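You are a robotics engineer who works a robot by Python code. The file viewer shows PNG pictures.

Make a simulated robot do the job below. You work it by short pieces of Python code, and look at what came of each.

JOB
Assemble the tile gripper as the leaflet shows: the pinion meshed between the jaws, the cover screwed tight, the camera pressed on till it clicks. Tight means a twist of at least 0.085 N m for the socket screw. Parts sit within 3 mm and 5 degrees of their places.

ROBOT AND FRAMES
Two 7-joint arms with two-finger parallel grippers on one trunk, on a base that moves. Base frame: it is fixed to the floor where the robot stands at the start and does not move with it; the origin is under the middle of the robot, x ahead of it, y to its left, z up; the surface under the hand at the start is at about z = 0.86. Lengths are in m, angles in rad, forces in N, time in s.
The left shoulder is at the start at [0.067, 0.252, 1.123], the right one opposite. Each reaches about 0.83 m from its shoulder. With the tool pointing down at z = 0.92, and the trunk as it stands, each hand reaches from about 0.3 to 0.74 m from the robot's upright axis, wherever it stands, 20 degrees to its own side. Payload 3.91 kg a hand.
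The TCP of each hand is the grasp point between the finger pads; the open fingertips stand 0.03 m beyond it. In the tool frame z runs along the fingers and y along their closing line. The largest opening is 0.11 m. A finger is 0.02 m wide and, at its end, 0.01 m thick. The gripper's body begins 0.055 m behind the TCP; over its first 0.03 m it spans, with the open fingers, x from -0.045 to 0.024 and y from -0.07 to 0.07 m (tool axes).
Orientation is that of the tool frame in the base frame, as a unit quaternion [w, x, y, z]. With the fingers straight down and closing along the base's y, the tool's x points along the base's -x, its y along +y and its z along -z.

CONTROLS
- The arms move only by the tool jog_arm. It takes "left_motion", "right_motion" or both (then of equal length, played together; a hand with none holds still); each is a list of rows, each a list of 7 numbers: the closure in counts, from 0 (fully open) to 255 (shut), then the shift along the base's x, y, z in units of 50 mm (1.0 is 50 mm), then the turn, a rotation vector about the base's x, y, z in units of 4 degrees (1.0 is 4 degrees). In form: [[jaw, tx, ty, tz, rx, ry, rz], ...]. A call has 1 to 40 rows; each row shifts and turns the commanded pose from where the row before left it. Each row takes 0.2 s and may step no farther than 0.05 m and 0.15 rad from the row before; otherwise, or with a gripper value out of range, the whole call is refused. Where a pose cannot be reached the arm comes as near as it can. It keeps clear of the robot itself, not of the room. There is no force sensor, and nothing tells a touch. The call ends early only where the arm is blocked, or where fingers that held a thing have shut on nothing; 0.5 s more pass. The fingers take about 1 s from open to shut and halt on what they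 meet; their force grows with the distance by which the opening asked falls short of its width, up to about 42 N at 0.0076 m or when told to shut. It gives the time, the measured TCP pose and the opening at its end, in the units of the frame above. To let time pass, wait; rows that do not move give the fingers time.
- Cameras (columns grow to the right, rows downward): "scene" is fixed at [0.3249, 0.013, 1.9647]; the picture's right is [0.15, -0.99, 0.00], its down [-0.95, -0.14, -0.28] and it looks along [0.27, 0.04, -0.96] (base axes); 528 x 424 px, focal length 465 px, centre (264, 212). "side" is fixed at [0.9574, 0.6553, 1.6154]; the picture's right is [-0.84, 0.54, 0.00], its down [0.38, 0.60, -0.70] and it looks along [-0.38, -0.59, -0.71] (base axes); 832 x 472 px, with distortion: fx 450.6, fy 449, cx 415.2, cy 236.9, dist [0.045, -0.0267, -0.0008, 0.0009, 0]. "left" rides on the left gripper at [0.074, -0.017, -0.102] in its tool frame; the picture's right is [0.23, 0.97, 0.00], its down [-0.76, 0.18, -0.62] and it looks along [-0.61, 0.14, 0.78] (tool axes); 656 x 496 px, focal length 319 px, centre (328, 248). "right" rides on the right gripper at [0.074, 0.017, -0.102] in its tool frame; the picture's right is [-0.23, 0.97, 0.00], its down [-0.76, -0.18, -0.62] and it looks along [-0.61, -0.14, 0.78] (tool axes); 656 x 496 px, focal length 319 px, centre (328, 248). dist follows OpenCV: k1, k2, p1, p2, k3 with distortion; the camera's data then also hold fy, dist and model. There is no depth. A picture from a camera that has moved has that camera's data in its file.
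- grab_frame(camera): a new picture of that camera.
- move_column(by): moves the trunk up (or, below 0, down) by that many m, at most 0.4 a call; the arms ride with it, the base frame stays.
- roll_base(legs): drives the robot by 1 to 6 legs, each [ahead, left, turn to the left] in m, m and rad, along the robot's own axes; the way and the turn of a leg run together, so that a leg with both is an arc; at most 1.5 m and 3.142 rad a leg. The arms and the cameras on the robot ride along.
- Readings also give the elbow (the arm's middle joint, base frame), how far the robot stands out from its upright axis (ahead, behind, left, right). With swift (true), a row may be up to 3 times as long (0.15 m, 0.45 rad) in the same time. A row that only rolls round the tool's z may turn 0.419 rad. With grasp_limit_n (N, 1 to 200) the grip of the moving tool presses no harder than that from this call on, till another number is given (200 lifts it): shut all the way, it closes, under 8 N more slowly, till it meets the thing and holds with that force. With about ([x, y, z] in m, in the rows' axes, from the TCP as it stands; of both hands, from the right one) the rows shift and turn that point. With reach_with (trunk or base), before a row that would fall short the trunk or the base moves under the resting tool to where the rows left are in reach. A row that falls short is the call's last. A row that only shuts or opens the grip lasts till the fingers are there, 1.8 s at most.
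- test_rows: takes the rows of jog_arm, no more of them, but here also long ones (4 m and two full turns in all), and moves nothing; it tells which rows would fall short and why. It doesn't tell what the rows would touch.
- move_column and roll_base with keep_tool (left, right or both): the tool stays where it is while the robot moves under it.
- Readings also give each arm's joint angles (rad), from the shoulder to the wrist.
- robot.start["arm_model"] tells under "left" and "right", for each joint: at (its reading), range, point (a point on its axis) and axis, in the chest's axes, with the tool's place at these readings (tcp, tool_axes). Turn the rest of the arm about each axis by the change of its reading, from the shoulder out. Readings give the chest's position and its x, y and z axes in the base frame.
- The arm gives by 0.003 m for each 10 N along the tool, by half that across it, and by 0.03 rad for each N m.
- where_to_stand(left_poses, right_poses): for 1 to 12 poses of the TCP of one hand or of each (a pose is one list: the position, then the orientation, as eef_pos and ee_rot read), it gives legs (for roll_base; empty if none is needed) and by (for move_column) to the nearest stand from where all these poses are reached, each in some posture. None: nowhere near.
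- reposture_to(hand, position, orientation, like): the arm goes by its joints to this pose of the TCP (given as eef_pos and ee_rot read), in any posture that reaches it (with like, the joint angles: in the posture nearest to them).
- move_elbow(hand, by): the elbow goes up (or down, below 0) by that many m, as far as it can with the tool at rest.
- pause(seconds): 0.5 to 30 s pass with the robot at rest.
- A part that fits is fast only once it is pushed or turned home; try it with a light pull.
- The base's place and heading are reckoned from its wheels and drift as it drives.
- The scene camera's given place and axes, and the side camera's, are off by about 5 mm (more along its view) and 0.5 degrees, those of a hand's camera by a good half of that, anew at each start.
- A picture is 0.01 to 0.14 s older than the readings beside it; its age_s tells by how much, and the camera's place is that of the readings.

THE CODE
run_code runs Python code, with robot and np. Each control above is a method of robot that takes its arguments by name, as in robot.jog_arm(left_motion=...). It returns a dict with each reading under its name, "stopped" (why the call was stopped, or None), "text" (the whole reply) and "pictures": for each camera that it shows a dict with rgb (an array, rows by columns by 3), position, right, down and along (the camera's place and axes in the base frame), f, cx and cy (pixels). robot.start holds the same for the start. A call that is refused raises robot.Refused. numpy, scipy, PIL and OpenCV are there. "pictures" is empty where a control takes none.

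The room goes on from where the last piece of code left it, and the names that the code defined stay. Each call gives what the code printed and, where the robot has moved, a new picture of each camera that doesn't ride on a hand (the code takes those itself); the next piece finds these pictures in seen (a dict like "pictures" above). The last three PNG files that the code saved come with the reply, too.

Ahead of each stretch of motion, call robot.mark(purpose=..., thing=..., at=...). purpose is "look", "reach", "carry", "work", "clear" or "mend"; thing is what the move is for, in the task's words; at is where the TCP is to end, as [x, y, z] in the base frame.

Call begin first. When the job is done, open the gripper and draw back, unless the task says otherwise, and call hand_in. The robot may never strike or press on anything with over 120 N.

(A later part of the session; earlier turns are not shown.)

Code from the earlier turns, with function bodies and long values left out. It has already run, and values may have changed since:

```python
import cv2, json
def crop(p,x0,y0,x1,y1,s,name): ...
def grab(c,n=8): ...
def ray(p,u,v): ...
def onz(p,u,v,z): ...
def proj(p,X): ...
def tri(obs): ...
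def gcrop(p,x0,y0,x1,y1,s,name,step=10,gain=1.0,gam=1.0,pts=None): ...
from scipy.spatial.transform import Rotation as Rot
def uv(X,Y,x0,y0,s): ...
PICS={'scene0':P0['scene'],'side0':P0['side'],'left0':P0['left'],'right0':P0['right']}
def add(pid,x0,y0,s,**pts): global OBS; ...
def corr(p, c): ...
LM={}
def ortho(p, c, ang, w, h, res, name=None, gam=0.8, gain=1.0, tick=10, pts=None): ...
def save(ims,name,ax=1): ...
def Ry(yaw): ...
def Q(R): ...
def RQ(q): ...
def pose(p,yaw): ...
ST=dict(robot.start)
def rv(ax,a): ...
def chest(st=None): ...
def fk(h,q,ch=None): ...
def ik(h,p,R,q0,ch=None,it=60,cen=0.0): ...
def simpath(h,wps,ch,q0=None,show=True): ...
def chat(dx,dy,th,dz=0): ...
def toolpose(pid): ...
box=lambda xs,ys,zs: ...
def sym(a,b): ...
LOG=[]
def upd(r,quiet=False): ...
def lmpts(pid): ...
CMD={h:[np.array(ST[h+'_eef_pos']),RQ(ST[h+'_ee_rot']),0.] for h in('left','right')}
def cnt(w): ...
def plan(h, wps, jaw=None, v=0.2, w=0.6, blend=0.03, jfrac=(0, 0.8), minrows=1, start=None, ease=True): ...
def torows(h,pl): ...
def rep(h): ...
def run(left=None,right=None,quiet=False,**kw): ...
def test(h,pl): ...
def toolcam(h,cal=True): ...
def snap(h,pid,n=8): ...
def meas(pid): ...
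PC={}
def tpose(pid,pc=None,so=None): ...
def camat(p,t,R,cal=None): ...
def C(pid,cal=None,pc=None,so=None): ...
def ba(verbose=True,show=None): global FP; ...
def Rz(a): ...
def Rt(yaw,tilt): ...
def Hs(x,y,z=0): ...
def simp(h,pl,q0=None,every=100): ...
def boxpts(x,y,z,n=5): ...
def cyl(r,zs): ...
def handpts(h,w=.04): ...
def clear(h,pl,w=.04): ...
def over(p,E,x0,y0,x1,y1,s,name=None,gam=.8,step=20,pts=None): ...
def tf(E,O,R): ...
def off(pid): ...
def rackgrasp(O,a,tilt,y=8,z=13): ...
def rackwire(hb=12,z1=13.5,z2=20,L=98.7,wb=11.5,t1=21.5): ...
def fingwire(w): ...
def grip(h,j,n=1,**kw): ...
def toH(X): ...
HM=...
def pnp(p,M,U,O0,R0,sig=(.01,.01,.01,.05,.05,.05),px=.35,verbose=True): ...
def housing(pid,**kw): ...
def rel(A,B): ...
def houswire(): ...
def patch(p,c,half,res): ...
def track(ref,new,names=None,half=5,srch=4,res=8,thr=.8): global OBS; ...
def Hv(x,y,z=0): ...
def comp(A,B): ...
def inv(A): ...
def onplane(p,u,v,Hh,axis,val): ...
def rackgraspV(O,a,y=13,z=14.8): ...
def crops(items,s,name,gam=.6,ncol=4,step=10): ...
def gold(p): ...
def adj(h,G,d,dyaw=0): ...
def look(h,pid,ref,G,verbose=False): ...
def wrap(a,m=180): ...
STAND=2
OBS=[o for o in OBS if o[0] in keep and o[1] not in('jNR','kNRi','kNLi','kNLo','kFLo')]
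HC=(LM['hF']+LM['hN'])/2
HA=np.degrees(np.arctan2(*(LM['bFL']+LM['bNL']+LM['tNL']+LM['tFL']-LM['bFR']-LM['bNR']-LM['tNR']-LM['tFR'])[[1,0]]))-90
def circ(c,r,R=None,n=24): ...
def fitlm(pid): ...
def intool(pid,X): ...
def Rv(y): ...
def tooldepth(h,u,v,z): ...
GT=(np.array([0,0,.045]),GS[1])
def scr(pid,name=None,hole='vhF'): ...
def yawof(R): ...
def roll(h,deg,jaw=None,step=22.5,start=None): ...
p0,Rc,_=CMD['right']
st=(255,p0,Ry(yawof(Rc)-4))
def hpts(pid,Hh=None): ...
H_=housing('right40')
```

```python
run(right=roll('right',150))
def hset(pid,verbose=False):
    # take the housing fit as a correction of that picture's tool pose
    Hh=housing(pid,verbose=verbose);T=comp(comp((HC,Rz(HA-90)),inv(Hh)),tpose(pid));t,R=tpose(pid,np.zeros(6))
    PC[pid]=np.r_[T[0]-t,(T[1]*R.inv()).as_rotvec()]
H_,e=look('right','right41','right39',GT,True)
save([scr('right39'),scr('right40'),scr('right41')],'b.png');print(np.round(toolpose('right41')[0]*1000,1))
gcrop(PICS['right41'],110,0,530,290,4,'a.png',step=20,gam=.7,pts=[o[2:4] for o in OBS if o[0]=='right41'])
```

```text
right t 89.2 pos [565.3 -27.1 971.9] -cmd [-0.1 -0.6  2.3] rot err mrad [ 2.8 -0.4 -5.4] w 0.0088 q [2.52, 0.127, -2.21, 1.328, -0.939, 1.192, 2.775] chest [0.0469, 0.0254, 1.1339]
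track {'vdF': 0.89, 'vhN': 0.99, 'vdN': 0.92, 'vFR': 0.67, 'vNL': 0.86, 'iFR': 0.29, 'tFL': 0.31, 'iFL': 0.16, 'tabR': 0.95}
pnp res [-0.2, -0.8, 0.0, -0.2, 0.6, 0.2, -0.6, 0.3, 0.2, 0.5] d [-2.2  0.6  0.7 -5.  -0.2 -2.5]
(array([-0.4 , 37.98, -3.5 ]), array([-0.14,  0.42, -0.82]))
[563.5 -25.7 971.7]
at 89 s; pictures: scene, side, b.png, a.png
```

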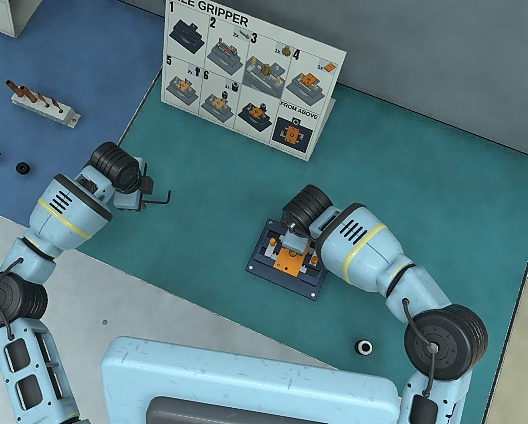

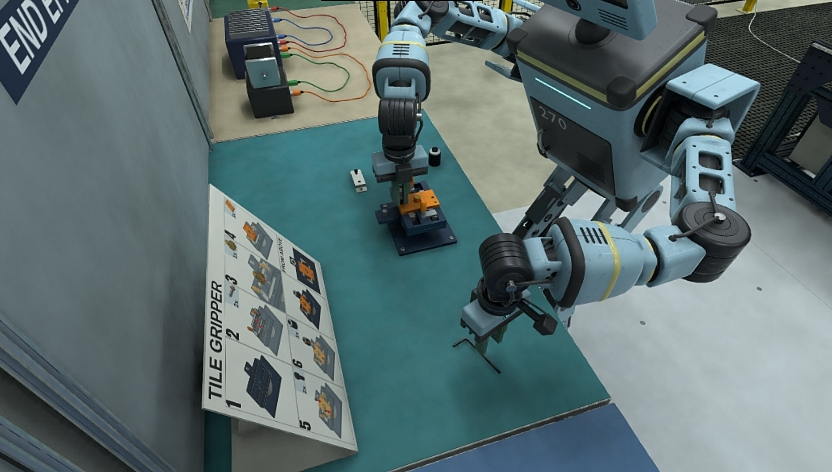

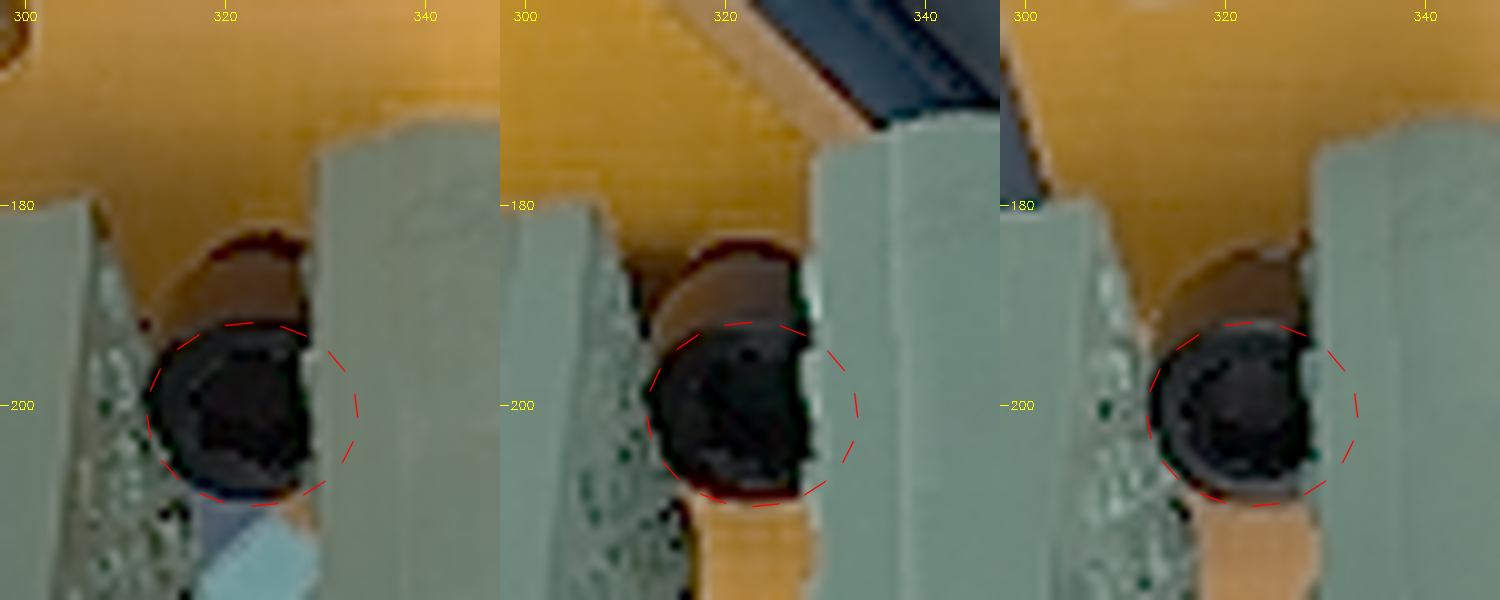

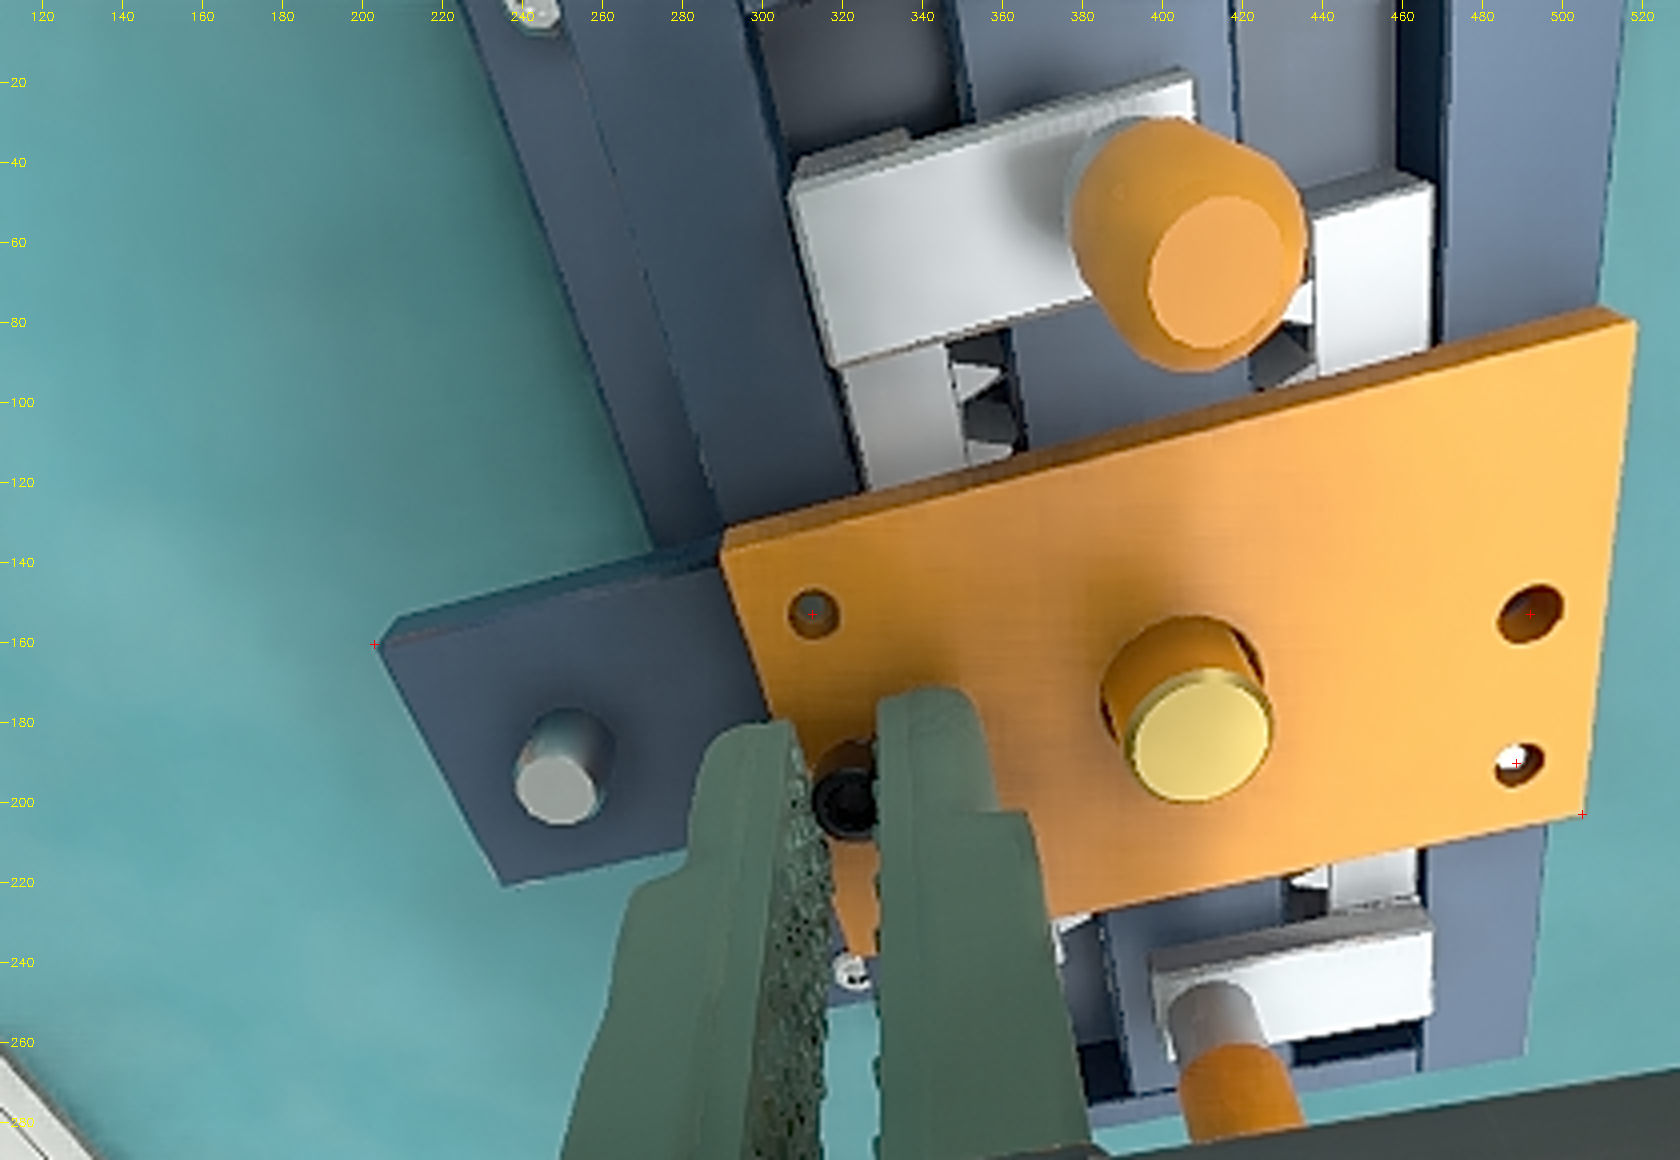

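```python
add('right41',110,0,4,vdF=(814,614),vFR=(719,553),vNR=(1638,322),peg=(556,789),tabL=(502,888),tNL=(1526,1053),iNL=(1422,1048),vdN=(1519,764),tabR=(375,647))
H_=housing('right41');print(rel(H_,comp(tpose('right41'),GT)))
for k in('right39','right40','right41'):hset(k)
p0,Rc,_=CMD['right'];p1=p0+[0,0,.0016];JO=cnt(.016)
run(right=[(255,p1,Rc),(JO,p1,Rc)]+roll('right',-333,start=(JO,p1,Rc),step=23.9))
H_,e=look('right','right42','right39',GT,True)
save([scr('right39'),scr('right41'),scr('right42')],'b.png')
```

```text
pnp res [0.2, 0.0, -0.5, 0.3, -0.3, -0.1, 0.1, -0.7, 0.2, -0.9, 0.1, 0.8, 0.2, 0.2, -0.2, 0.6, -0.6, -0.2, -0.0, 0.1, 0.5, 0.2] d [ -2.2   0.8   0.7 -10.2   2.4  -0.7]
(array([-0.17, 38.09, -3.4 ]), array([-0.08,  0.75, -0.92]))
right t 92.9 pos [566.2 -27.  973.7] -cmd [ 0.8 -0.5  2.5] rot err mrad [ 1.   2.6 -0.4] w 0.0157 q [2.201, 0.25, -1.679, 1.325, -1.415, 1.538, -2.901] chest [0.0473, 0.0251, 1.1337]
track {'vdF': 0.92, 'vhN': 0.99, 'vdN': 0.98, 'vFR': 0.95, 'vNL': 0.91, 'iFR': 0.95, 'tFL': 0.51, 'iFL': 0.97, 'tabR': 0.99}
pnp res [0.5, -0.3, -0.2, -0.1, 0.1, 0.0, 0.0, -0.6, -0.2, 0.6, -0.6, -0.0, 0.3, 0.2, 0.3, 0.2] d [-0.8  1.5  0.6 -4.6  0.6  2.2]
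(array([ 0.98, 38.23, -1.73]), array([ -0.29,   0.09, -27.7 ]))
at 93 s; pictures: scene, side, b.png
```

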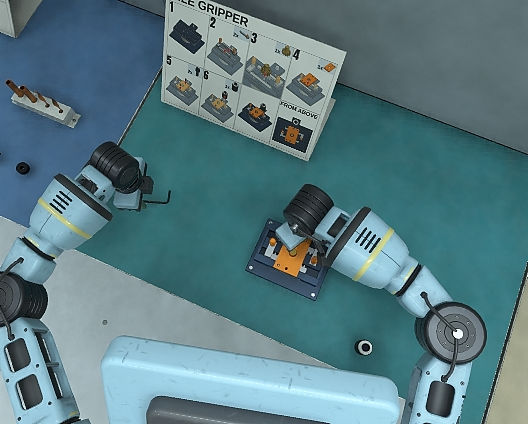

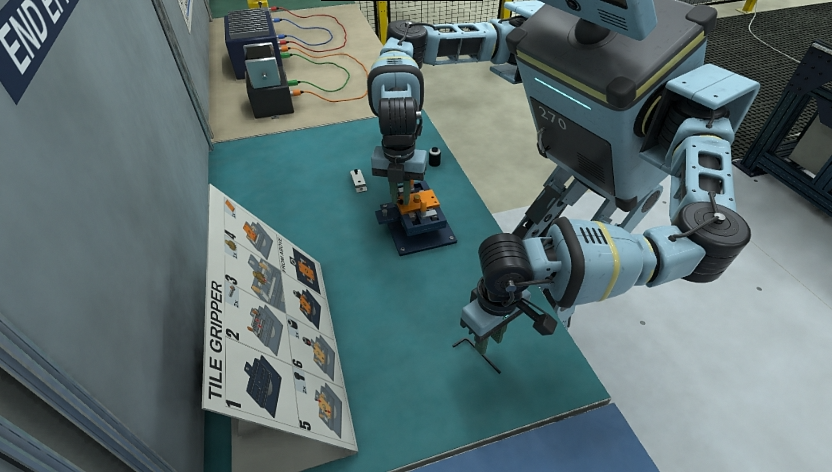

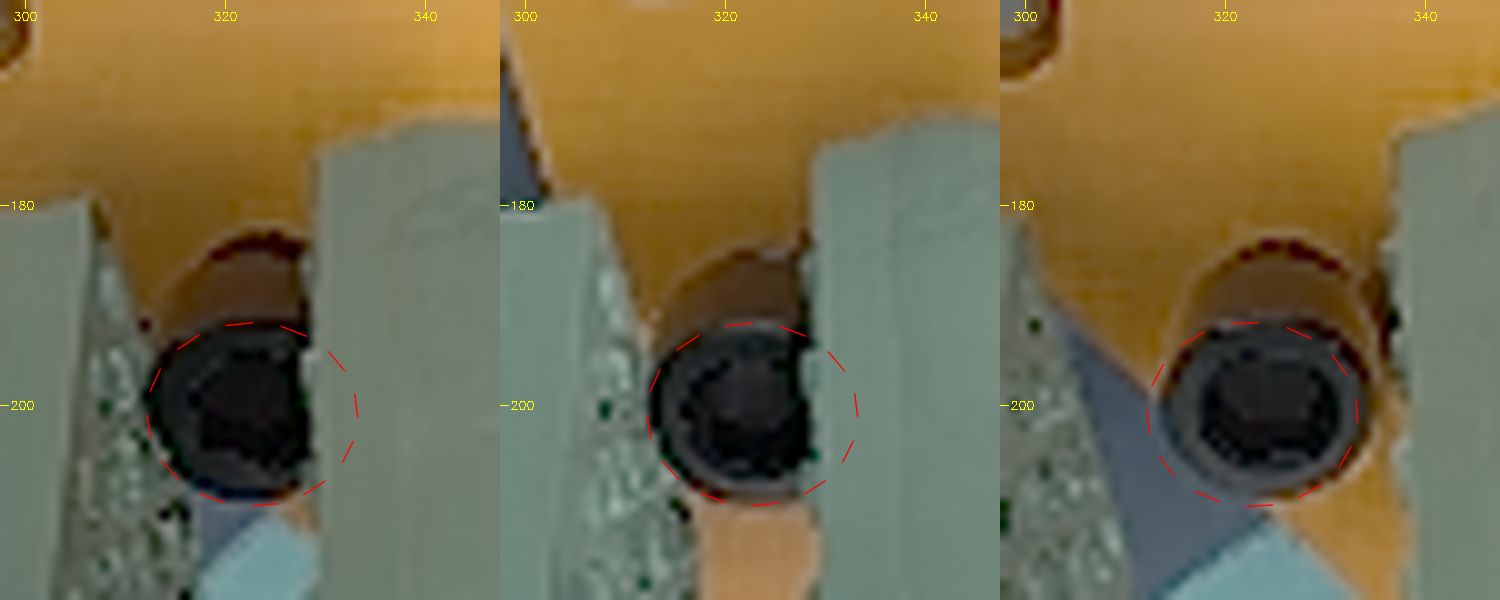

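```python
def headfit(pid,hole='vhF',Hh=None,show=None):
    # centre of the dark head top in an overhead view, and its height from the hole's axis
    Hh=Hh or housing(pid,verbose=False);p=C(pid);best=None
    im=p['f32'];redness=(im[...,0]-im[...,2]).astype(np.float32);gray=im.mean(2).astype(np.float32)
    a=np.linspace(0,2*np.pi,48,endpoint=False);ring=np.stack([np.cos(a),np.sin(a),0*a],1)
    c0=np.array(HM[hole],float);cam=Hh[1].inv().apply(p['position']-Hh[0])*1000;lat=np.cross(cam-c0,[0,0,1]);lat/=np.linalg.norm(lat)
    lg=np.log(gray+6)
    def samp(X): m=proj(p,Hh[0]+Hh[1].apply(X/1000)).astype(np.float32);return cv2.remap(lg,m[None,:,0],m[None,:,1],cv2.INTER_LINEAR)[0]
    for z in np.arange(11,22,.1):
        for s in np.arange(-.8,.81,.2):
            c=np.r_[c0[:2],z]+s*lat;sc=np.mean(samp(c+5.1*ring)-samp(c+4.3*ring))
            if best is None or sc>best[0]:best=(sc,z,s)
    return np.round(best,2)
for k in('right39','right40','right41','right42'):print(k,headfit(k))
def stroke(pre,dz=-.6,deg=333,lim=20):
    p1,Rc=adj('right',GT,pre);j=CMD['right'][2];p2=p1+[0,0,dz/1000]
    return run(right=[(j,p1,Rc),(255,p1,Rc),(255,p2,Rc*Rot.from_euler('z',7,degrees=True))]+roll('right',deg-7,start=(255,p2,Rc*Rot.from_euler('z',7,degrees=True)),step=23.9),grasp_limit_n=lim)
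def rewind(deg=333):
    p0,Rc,_=CMD['right']
    return run(right=[(JO,p0,Rc)]+roll('right',-deg,start=(JO,p0,Rc),step=23.9))
hset('right42')
stroke((-.6,-.2,-.4))
H_,e=look('right','right43','right41',GT);print(headfit('right43'))
save([scr('right41'),scr('right42'),scr('right43')],'b.png')
```

```text
right39 [ 0.8 18.5 -0.6]
right40 [ 0.86 18.2  -0.2 ]
right41 [ 0.74 17.2  -0.4 ]
right42 [ 0.82 17.7  -0.4 ]
right t 97.3 pos [564.9 -26.4 969.9] -cmd [-0.4 -0.6 -0.3] rot err mrad [-4.4 -0.8 -2.6] w 0.009 q [2.515, 0.129, -2.197, 1.328, -0.956, 1.206, 2.78] chest [0.0469, 0.026, 1.1341]
track {'vhN': 0.99, 'vNL': 0.97, 'vdF': 0.96, 'vFR': 0.98, 'vNR': 0.99, 'peg': 0.96, 'tabL': 0.95, 'tNL': 0.63, 'iNL': 0.99, 'vdN': 0.98, 'tabR': 0.99}
(array([ 0.4 , 38.16, -4.23]), array([-0.04,  0.17, -0.51]))
[ 0.65 16.6  -0.6 ]
at 97 s; pictures: scene, side, b.png
```

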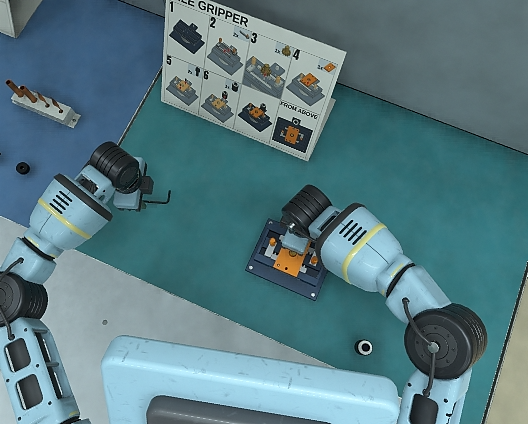

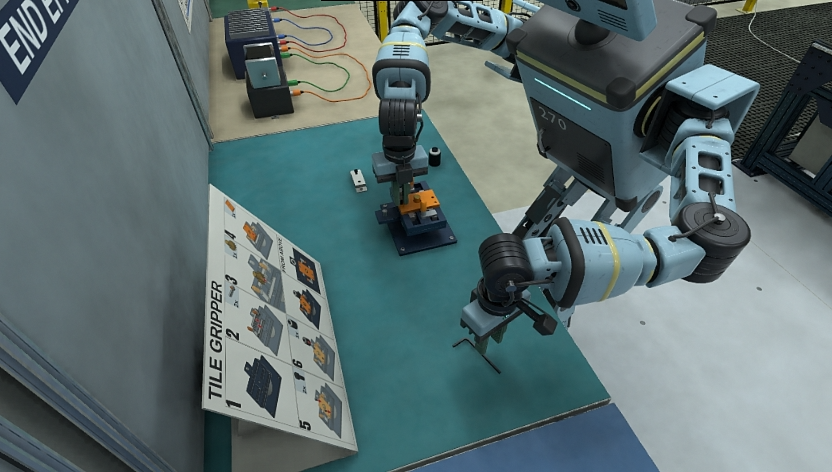

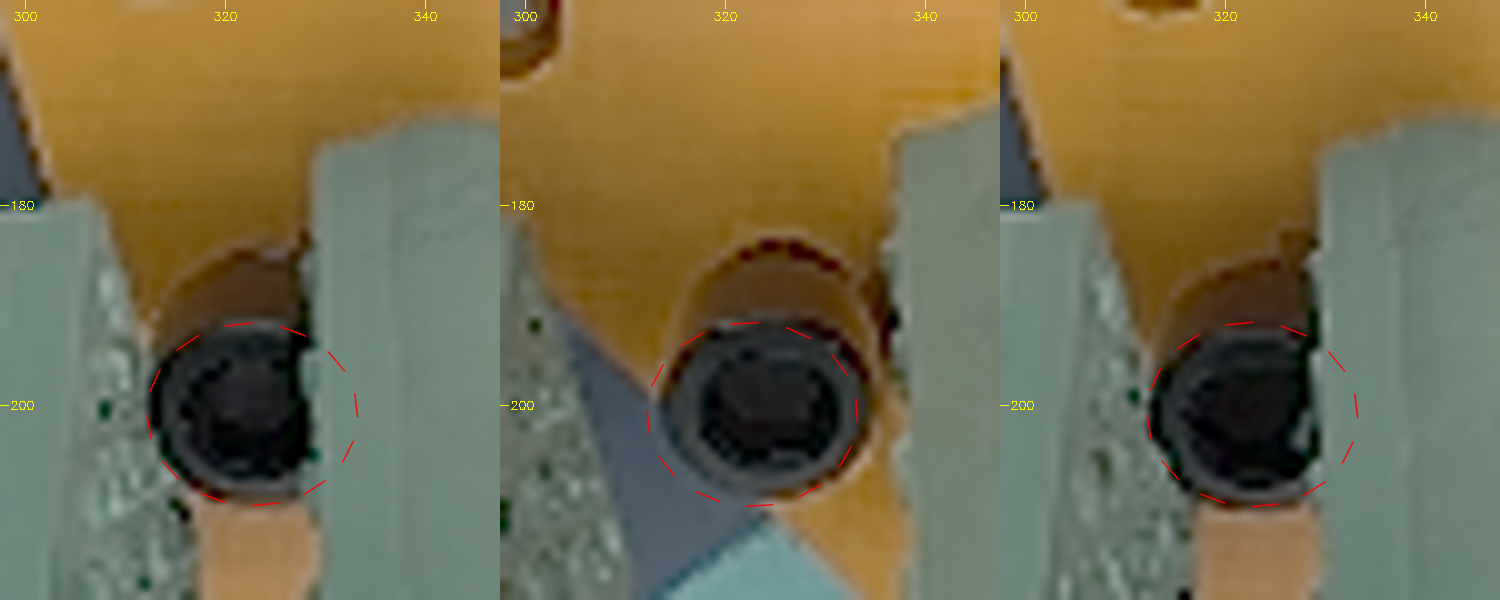

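```python
NP=[43]
def npid(h='right'): NP[0]+=1;return f'{h}{NP[0]}'
def cycle(ref,hole='vhF',deg=333):
    rewind(deg);pid=npid();Hh,e=look('right',pid,ref,GT);hf=headfit(pid,hole,Hh);hset(pid);print(pid,'HEAD',hf)
    c=np.array(HM[hole]);d=np.r_[(c[:2]+[0,.2]-e[0][:2])*.6,np.clip((hf[1]-20.2-e[0][2])*.6,-1.5,1)]
    return pid,hf,d
pid,hf,d=cycle('right42');ims=[scr('right42'),scr(pid)]
if 15<hf[1]<17.4:
    stroke(d);pid,hf2,d=cycle('right42');ims.append(scr(pid))
save(ims,'b.png')
```

```text
right t 101.0 pos [564.6 -24.8 971. ] -cmd [-0.7  1.   0.8] rot err mrad [1.8 0.8 1.4] w 0.0159 q [2.196, 0.248, -1.681, 1.326, -1.417, 1.531, -2.899] chest [0.0449, 0.0273, 1.1351]
track {'vdF': 0.95, 'vhN': 0.99, 'vdN': 0.98, 'vFR': 0.94, 'vNL': 0.91, 'iFR': 0.97, 'iFL': 0.97, 'tabR': 0.99}
(array([-0.47, 37.2 , -2.63]), array([ -0.28,   0.21, -27.64]))
right44 HEAD [ 0.85 16.6  -0.4 ]
right t 105.5 pos [564.3 -26.9 969.9] -cmd [-1.4 -0.7  0.9] rot err mrad [-4.4 -0.8 -8.2] w 0.0083 q [2.501, 0.129, -2.187, 1.321, -0.967, 1.213, 2.789] chest [0.0462, 0.0264, 1.1337]
right t 109.2 pos [565.  -26.  969.6] -cmd [-0.7  0.2  0.6] rot err mrad [0.  0.  8.5] w 0.0154 q [2.196, 0.251, -1.676, 1.33, -1.424, 1.536, -2.904] chest [0.0465, 0.0259, 1.134]
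track {'vdF': 0.96, 'vhN': 0.99, 'vdN': 0.99, 'vFR': 0.94, 'vNL': 0.88, 'iFR': 0.97, 'iFL': 0.97, 'tabR': 0.99}
(array([ 0.51, 37.66, -4.87]), array([ -0.21,   0.18, -27.23]))
right45 HEAD [ 0.8 15.7 -0.4]
at 109 s; pictures: scene, side, b.png
```

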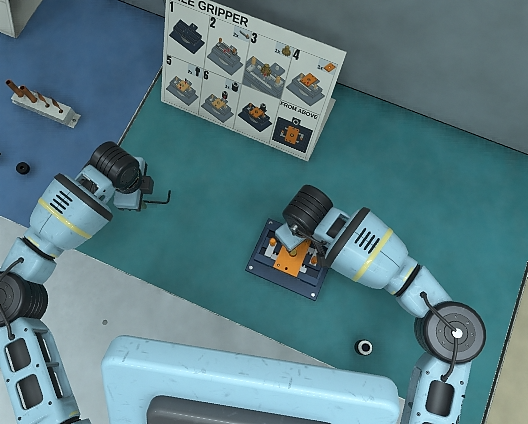

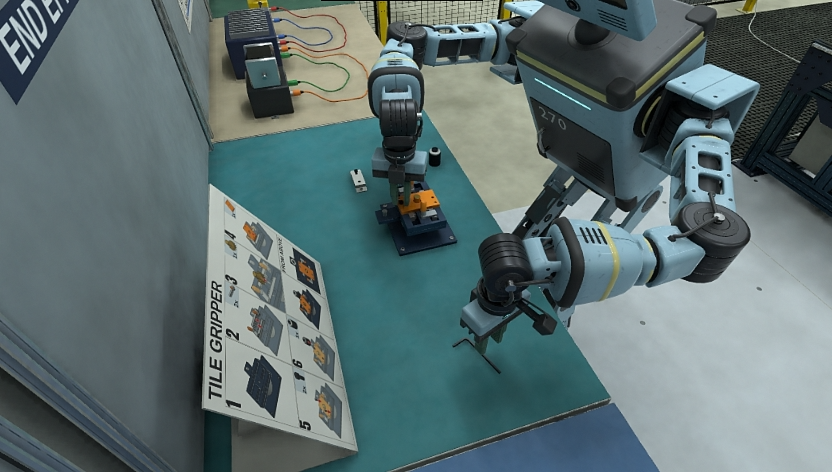

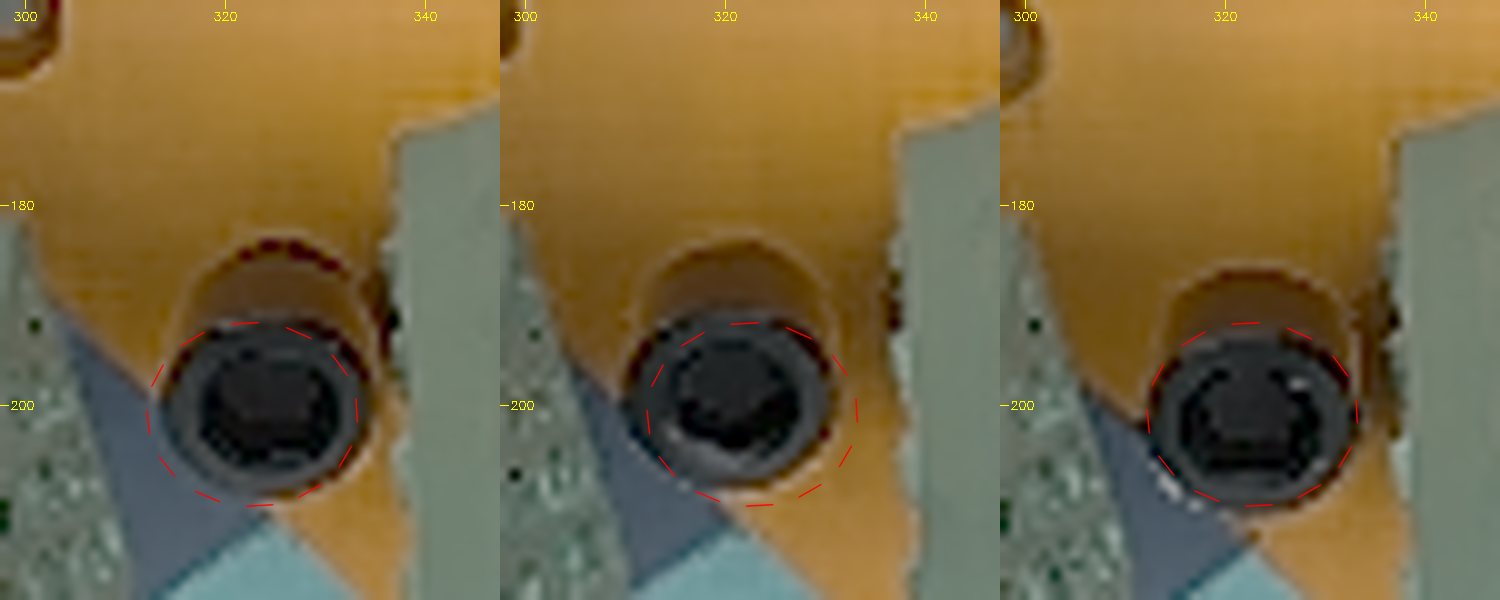

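```python
def hexfit(pid,hole,hf=None,Hh=None,img=False):
    Hh=Hh or housing(pid,verbose=False);p=C(pid);hf=headfit(pid,hole,Hh) if hf is None else hf
    c0=np.array(HM[hole],float);cam=Hh[1].inv().apply(p['position']-Hh[0])*1000;lat=np.cross(cam-c0,[0,0,1]);lat/=np.linalg.norm(lat)
    c=np.r_[c0[:2],hf[1]]+hf[2]*lat
    gray=np.minimum(p['f32'].mean(2),60).astype(np.float32)**.5
    def samp(X): m=proj(p,Hh[0]+Hh[1].apply(X/1000)).astype(np.float32);return cv2.remap(gray,m[None,:,0],m[None,:,1],cv2.INTER_CUBIC)[0]
    a=np.linspace(0,2*np.pi,120,endpoint=False);ring=np.stack([np.cos(a),np.sin(a),0*a],1);res=[]
    for ph in np.arange(0,60,2):
        k=1/np.cos((a-np.radians(ph))%(np.pi/3)-np.pi/6)[:,None];best=(-9,)
        for af in(2.6,2.75,2.9):
          for dx in np.arange(-.45,.46,.15):
            for dy in np.arange(-.45,.46,.15):
                cc=c+[dx,dy,0];sc=np.mean(samp(cc+(af+.35)*k*ring)-samp(cc+(af-.35)*k*ring))
                if sc>best[0]:best=(sc,ph,af,dx,dy)
        res.append(best)
    res=np.array(res);w=np.sum((res[:,0]-res[:,0].mean())*np.exp(6j*np.radians(res[:,1])));ph=np.degrees(np.angle(w))/6%60;b=res[res[:,0].argmax()]
    print(pid,'hex corner at %.1f (best %.0f) af %.2f contrast %.2f/%.2f'%(ph,b[1],2*b[2],res[:,0].max(),res[:,0].min()))
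    pts=[(b[3]+4.1*np.cos(t),b[4]+4.1*np.sin(t)) for t in np.radians(ph+60*np.arange(6))]
    im=ortho(p,Hh[0]+Hh[1].apply(c/1000),Hh[1].as_euler('xyz',degrees=True)[2]+90,14,14,25,gam=.5,gain=2.5,tick=5,pts=pts)
    return ph,im
def snap(h,pid,n=14):
    p=grab(h,n);p['cam']=h;p['stand']=STAND;p['st']={k:v for k,v in ST.items() if k not in('pictures','arm_model','text')}
    if h in CMD: p['cmd']=list(CMD[h])
    PICS[pid]=p;return p
stroke(d);pid,hf,d=cycle('right42')
save([hexfit(k,'vhF')[1] for k in('right42','right44','right45',pid)],'b.png')
```

```text
right t 113.5 pos [565.4 -25.5 969.5] -cmd [-0.5  0.5  0.8] rot err mrad [ 0.  -0.   1.8] w 0.009 q [2.487, 0.143, -2.159, 1.325, -0.995, 1.225, 2.794] chest [0.0465, 0.0255, 1.1343]
right t 117.2 pos [565.6 -25.9 969.7] -cmd [-0.3  0.1  1. ] rot err mrad [-2.1 -5.3  5.9] w 0.0159 q [2.196, 0.25, -1.674, 1.33, -1.429, 1.536, -2.899] chest [0.047, 0.0257, 1.1338]
track {'vdF': 0.95, 'vhN': 0.99, 'vdN': 0.98, 'vFR': 0.95, 'vNL': 0.91, 'iFR': 0.98, 'iFL': 0.97, 'tabR': 0.99}
(array([ 0.08, 38.33, -4.37]), array([  0.09,   0.31, -27.53]))
right46 HEAD [ 0.56 14.7  -0.4 ]
right42 hex corner at 32.5 (best 34) af 5.80 contrast 2.16/1.98
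right44 hex corner at 24.0 (best 26) af 5.50 contrast 2.47/2.16
right45 hex corner at 2.2 (best 4) af 5.80 contrast 1.85/1.55
right46 hex corner at 4.8 (best 6) af 5.50 contrast 2.50/2.16
at 117 s; pictures: scene, side, b.png
```

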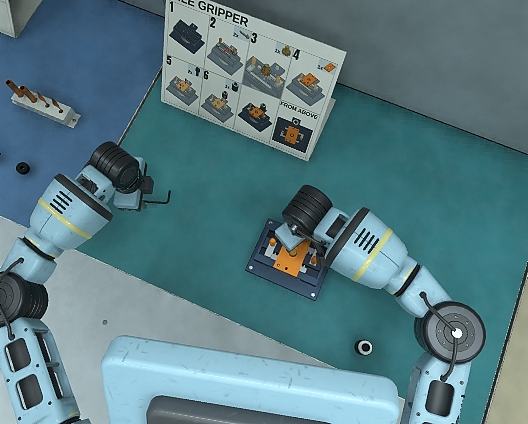

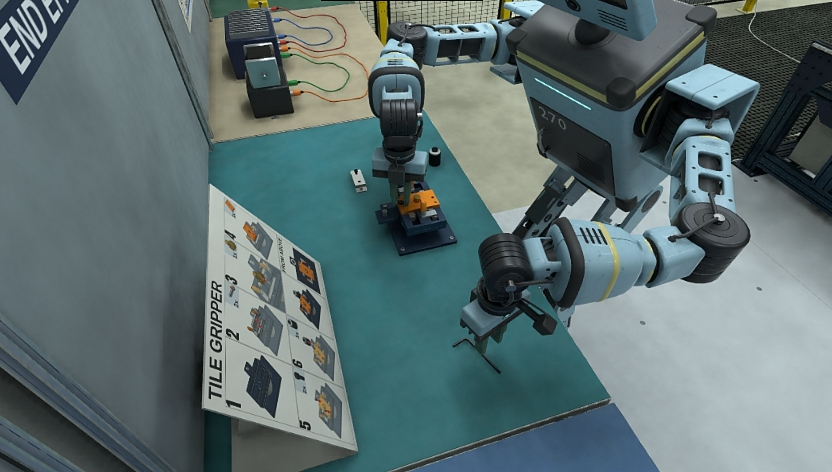

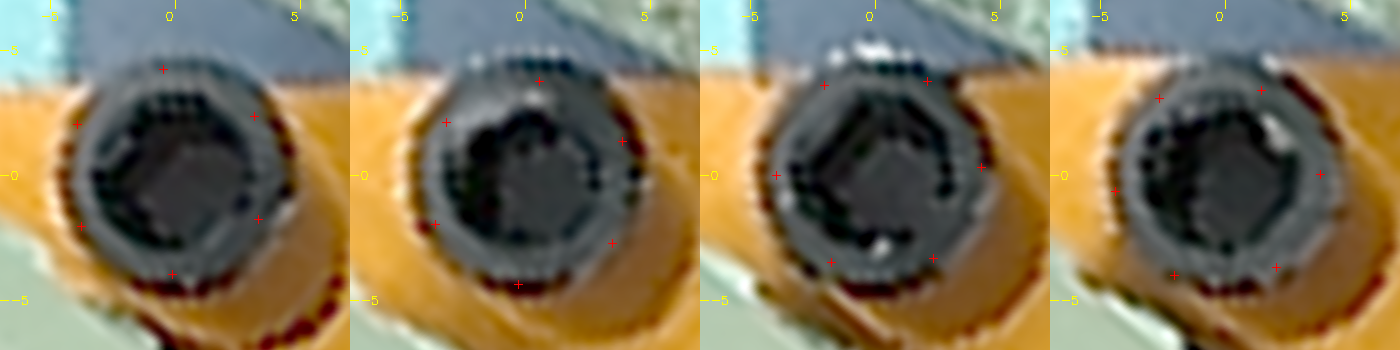

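```python
def zoom(pid,s=14,gain=3.,c=(323,200),hw=14):
    im=PICS[pid]['f32'][c[1]-hw-4:c[1]+hw,c[0]-hw:c[0]+hw].mean(2)
    im=255*np.clip(im*gain/255,0,1)**.6
    o=np.clip(cv2.resize(im.astype(np.float32),None,fx=s,fy=s,interpolation=cv2.INTER_LANCZOS4),0,255).astype(np.uint8);o=np.stack([o]*3,2).copy()
    cv2.putText(o,pid,(5,15),0,.5,(255,0,0));return o
stroke(d,deg=31);ids=[npid()];snap('right',ids[-1])
for k in range(2):
    run(right=roll('right',90));ids.append(npid());snap('right',ids[-1])
save([zoom(k) for k in ['right46']+ids],'b.png')
```

```text
right t 118.9 pos [566.7 -26.  968. ] -cmd [ 1.  -0.1  0.6] rot err mrad [-3.7 -2.5  0.8] w 0.0088 q [2.204, 0.244, -1.703, 1.325, -1.412, 1.517, -2.361] chest [0.0469, 0.0261, 1.1348]
right t 120.2 pos [564.8 -26.8 967.5] -cmd [-0.9 -0.9  0.1] rot err mrad [ 1.2  1.6 -0.8] w 0.0088 q [2.269, 0.239, -1.799, 1.328, -1.325, 1.45, -0.805] chest [0.0462, 0.0253, 1.135]
right t 121.5 pos [565.1 -27.1 968.5] -cmd [-0.6 -1.2  1.1] rot err mrad [ 0.   0.  -3.2] w 0.0088 q [2.328, 0.22, -1.902, 1.332, -1.243, 1.382, 0.756] chest [0.0468, 0.026, 1.1347]
at 121 s; pictures: scene, side, b.png
```

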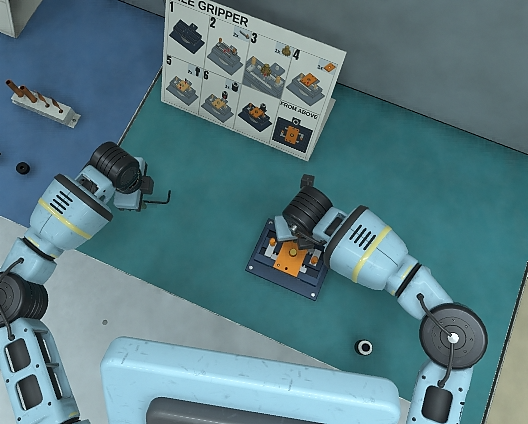

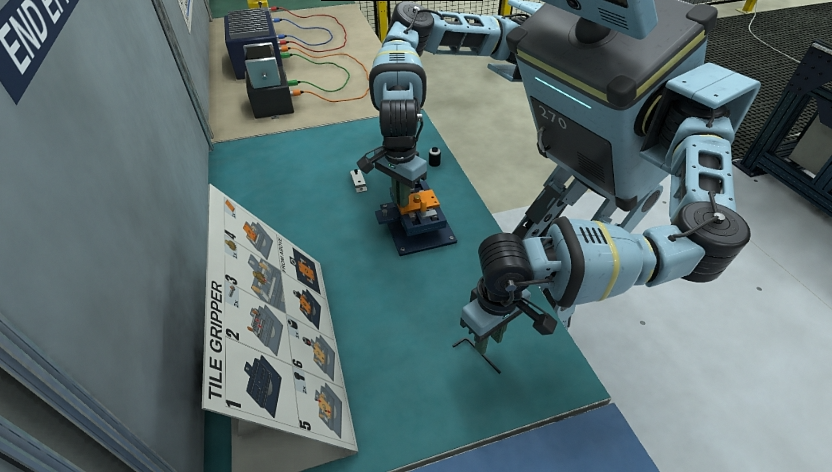

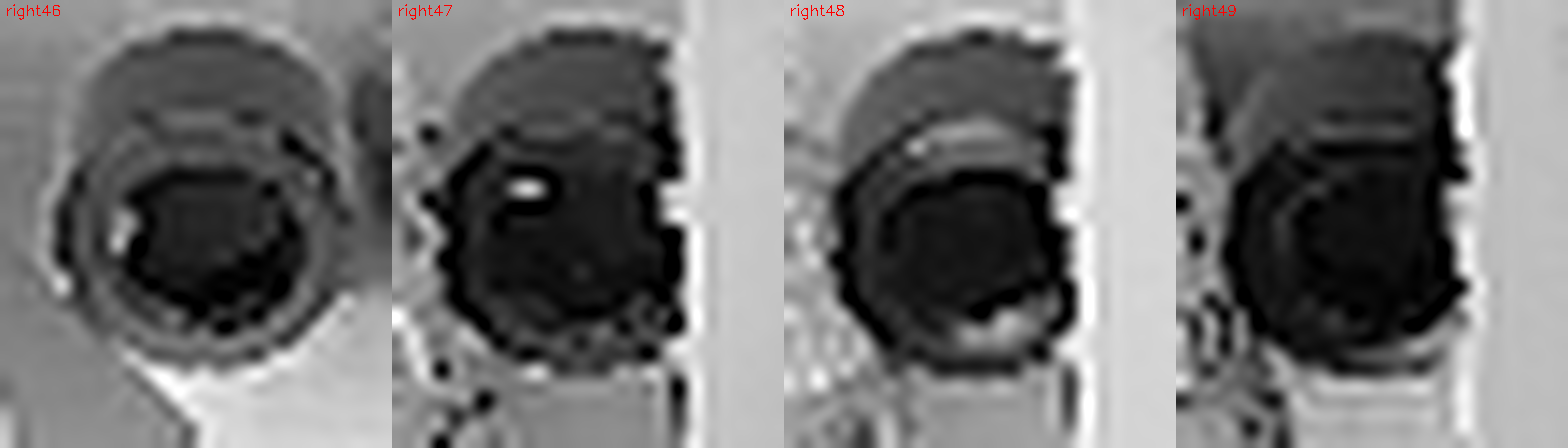

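```python
pl=roll('right',122);run(right=pl)
pa=npid();snap('right',pa)
grip('right',JO)
pid=npid();Hh,e=look('right',pid,'right43',GT,True);print(pid,headfit(pid,'vhF',Hh))
track('right43',pa);print(rel(housing(pa,verbose=False),comp(tpose(pa),GT)))
save([zoom(k) for k in ['right41','right43',pa,pid]],'b.png')
def headover(pid,hole,zs=(7.8,13.8),s=14,name=None):
    Hh=housing(pid,verbose=False);c=np.array(HM[hole],float);p=C(pid)
    E=np.concatenate([circ(Hh[0]+Hh[1].apply(np.r_[c[:2],z]/1000),.0047,Hh[1])[::2] for z in zs]);u,v=proj(p,E[0,0]*0+Hh[0]+Hh[1].apply(np.r_[c[:2],11]/1000))[0].astype(int)
    return over(p,E,u-22,v-22,u+22,v+22,s,name,gam=.5)
save([headover('right46','vhF'),headover(pid,'vhF')],'a.png')
```

```text
right t 123.0 pos [565.6 -24.8 967.7] -cmd [-0.1  1.1  0.3] rot err mrad [-4.4 -0.8 -1. ] w 0.0088 q [2.477, 0.143, -2.147, 1.321, -1.011, 1.234, 2.801] chest [0.0468, 0.0253, 1.1343]
right t 123.6 pos [567.  -27.1 967.2] -cmd [ 1.3 -1.2 -0.2] rot err mrad [-4.4 -0.8 -2.6] w 0.0156 q [2.477, 0.145, -2.147, 1.321, -1.012, 1.236, 2.803] chest [0.0471, 0.0251, 1.1343]
track {'vhN': 0.99, 'vNL': 0.97, 'vdF': 0.94, 'vFR': 0.98, 'vNR': 0.99, 'peg': 0.95, 'tabL': 0.99, 'iNL': 0.98, 'vdN': 0.99, 'tabR': 0.99}
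pnp res [-0.0, 0.2, -0.5, 0.5, -0.2, -0.1, -0.1, -1.1, 0.3, -1.2, 0.3, 0.9, 0.4, 0.1, -0.6, 0.0, 0.0, 0.2, 0.3, 0.2] d [-0.3  0.7 -0.3 -7.1 -1.2  0.2]
(array([ 0.1 , 38.88, -6.79]), array([-0.07,  0.08, -0.79]))
right51 [ 0.51 13.8  -0.2 ]
track {'vhN': 0.99, 'vNL': 0.97, 'vdF': 0.96, 'vFR': 0.97, 'vNR': 0.98, 'peg': 0.97, 'tabL': 0.98, 'iNL': 0.98, 'vdN': 0.97, 'tabR': 0.99}
(array([-0.73, 38.09, -6.97]), array([-0.08,  0.16, -0.63]))
at 124 s; pictures: scene, side, b.png, a.png
```

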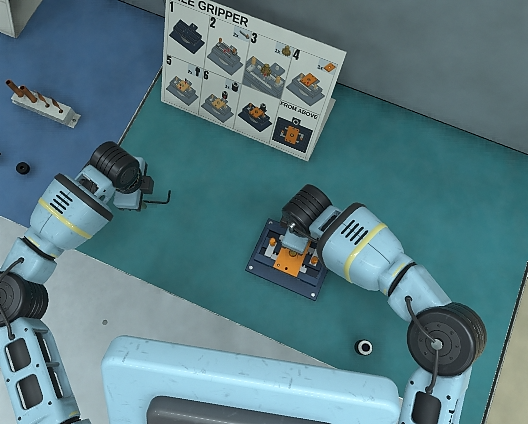

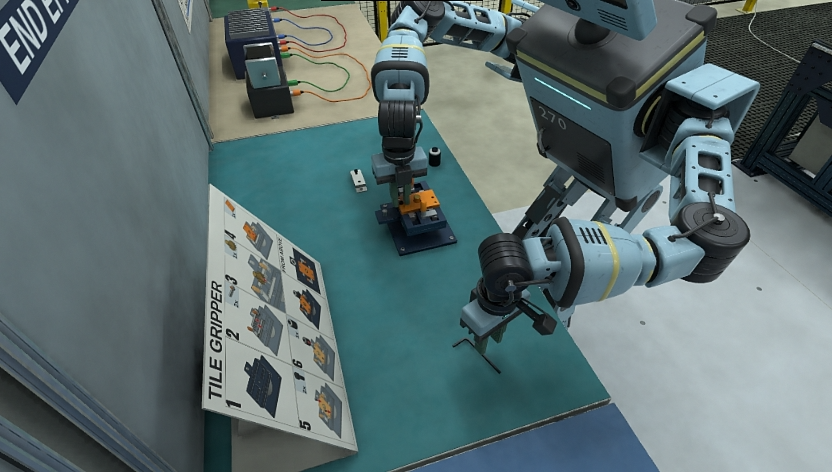

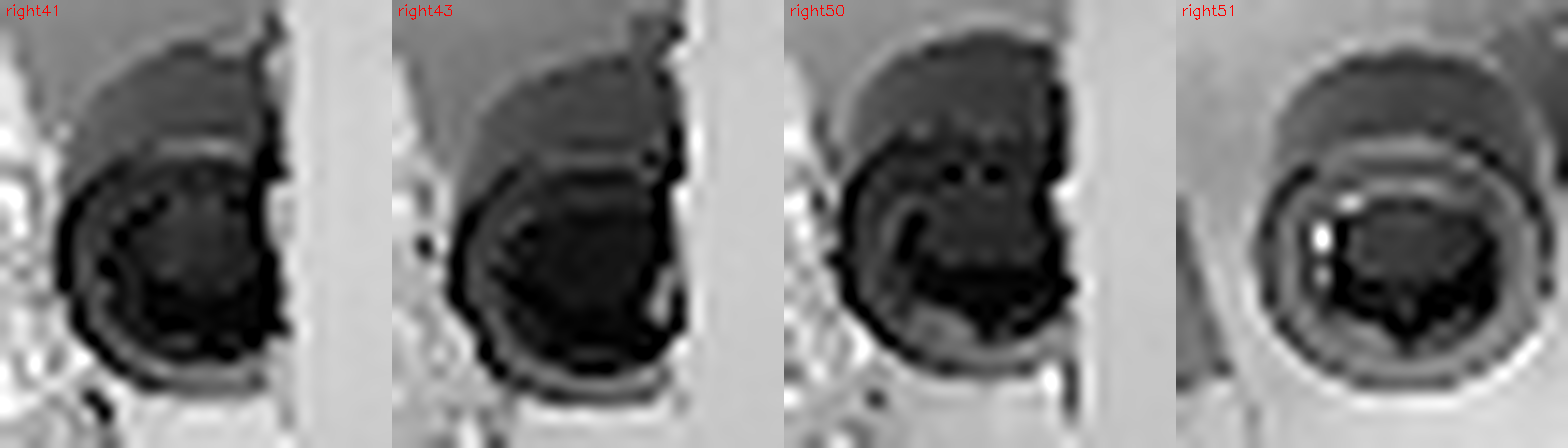

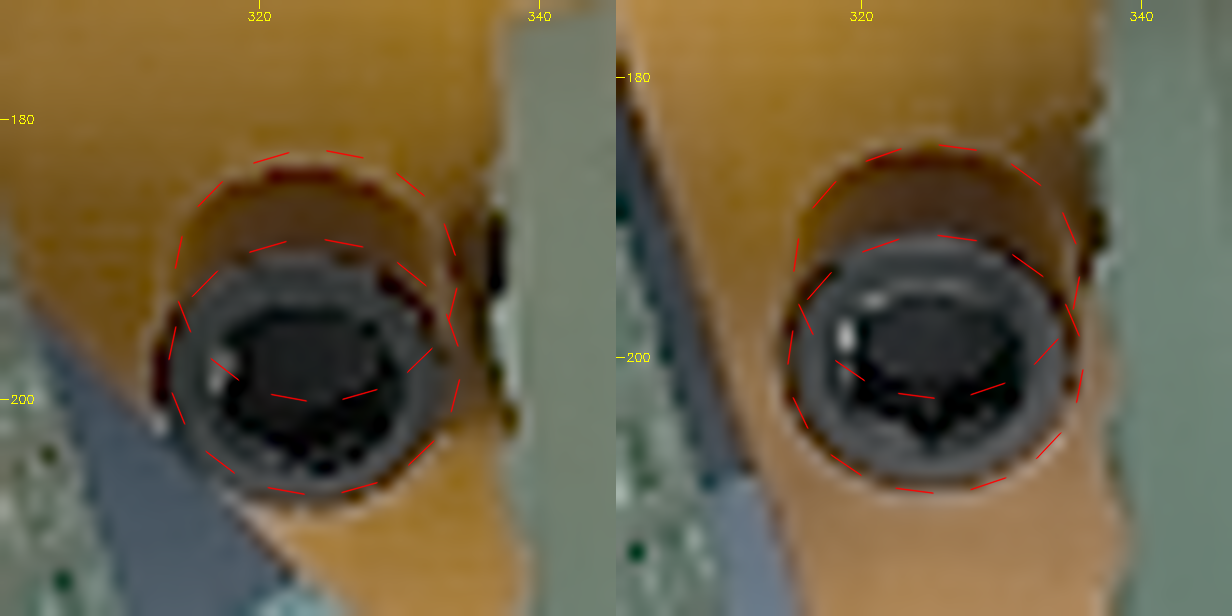

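```python
hset(pid)
p0,Rc,j0=CMD['right'];y0=yawof(Rc)-360;print(y0)
gS=LM['s2']+[0,0,.0245]
a=plan('right',[(p0+[0,0,.012],Ry(y0+8),.05),(p0+[0,-.005,.04],Ry(y0+30),.1)],w=.7,ease=False,jaw=cnt(.02))
b=roll('right',-167,start=a[-1],step=23.9)
c=plan('right',[([.566,-.16,1.0],Ry(y0+197+55)),(gS+[0,0,.05],Ry(15)),(gS+[0,0,.012],Ry(20),.07)],start=(b[-1][1],b[-1][2],b[-1][0]),w=.7)
pl=a+b+c;r=test('right',pl)
if 'every row' in r['text']:
    robot.mark(purpose='reach',thing='second screw',at=[float(x) for x in gS])
    run(right=pl)
    pid=npid();snap('right',pid);track('right31',pid,names=['s2','hbFR','hbNL','hbNR','hbFL','hsR'],half=5)
    print(pid,intool(pid,fitlm(pid)(LM['s2'])))
    gcrop(PICS[pid],240,110,440,250,7,'a.png',gam=.5,pts=[o[2:4] for o in OBS if o[0]==pid])
```

```text
-285.9483001947128
29 every row is in reach
right t 129.9 pos [ 565.6 -264.3  924.6] -cmd [-0.2 -1.7  2.4] rot err mrad [-2.  -0.3 -1.3] w 0.0187 q [2.145, 0.794, -1.737, 1.529, -1.506, 1.471, -2.768] chest [0.047, 0.0251, 1.1348]
track {'s2': 0.86, 'hsR': 0.78, 'hbFR': 0.74, 'hbFL': 0.97, 'hbNL': 0.81, 'hbNR': 0.85}
pnp res [0.3, -0.1, -0.4, -0.0, 0.4, 0.0, -0.4, 0.1] d [-0.   0.4 -0.4  0.2 -0.  -0.3]
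right52 [-1.000e-02  1.720e+00  3.947e+01]
at 130 s; pictures: scene, side, a.png
```

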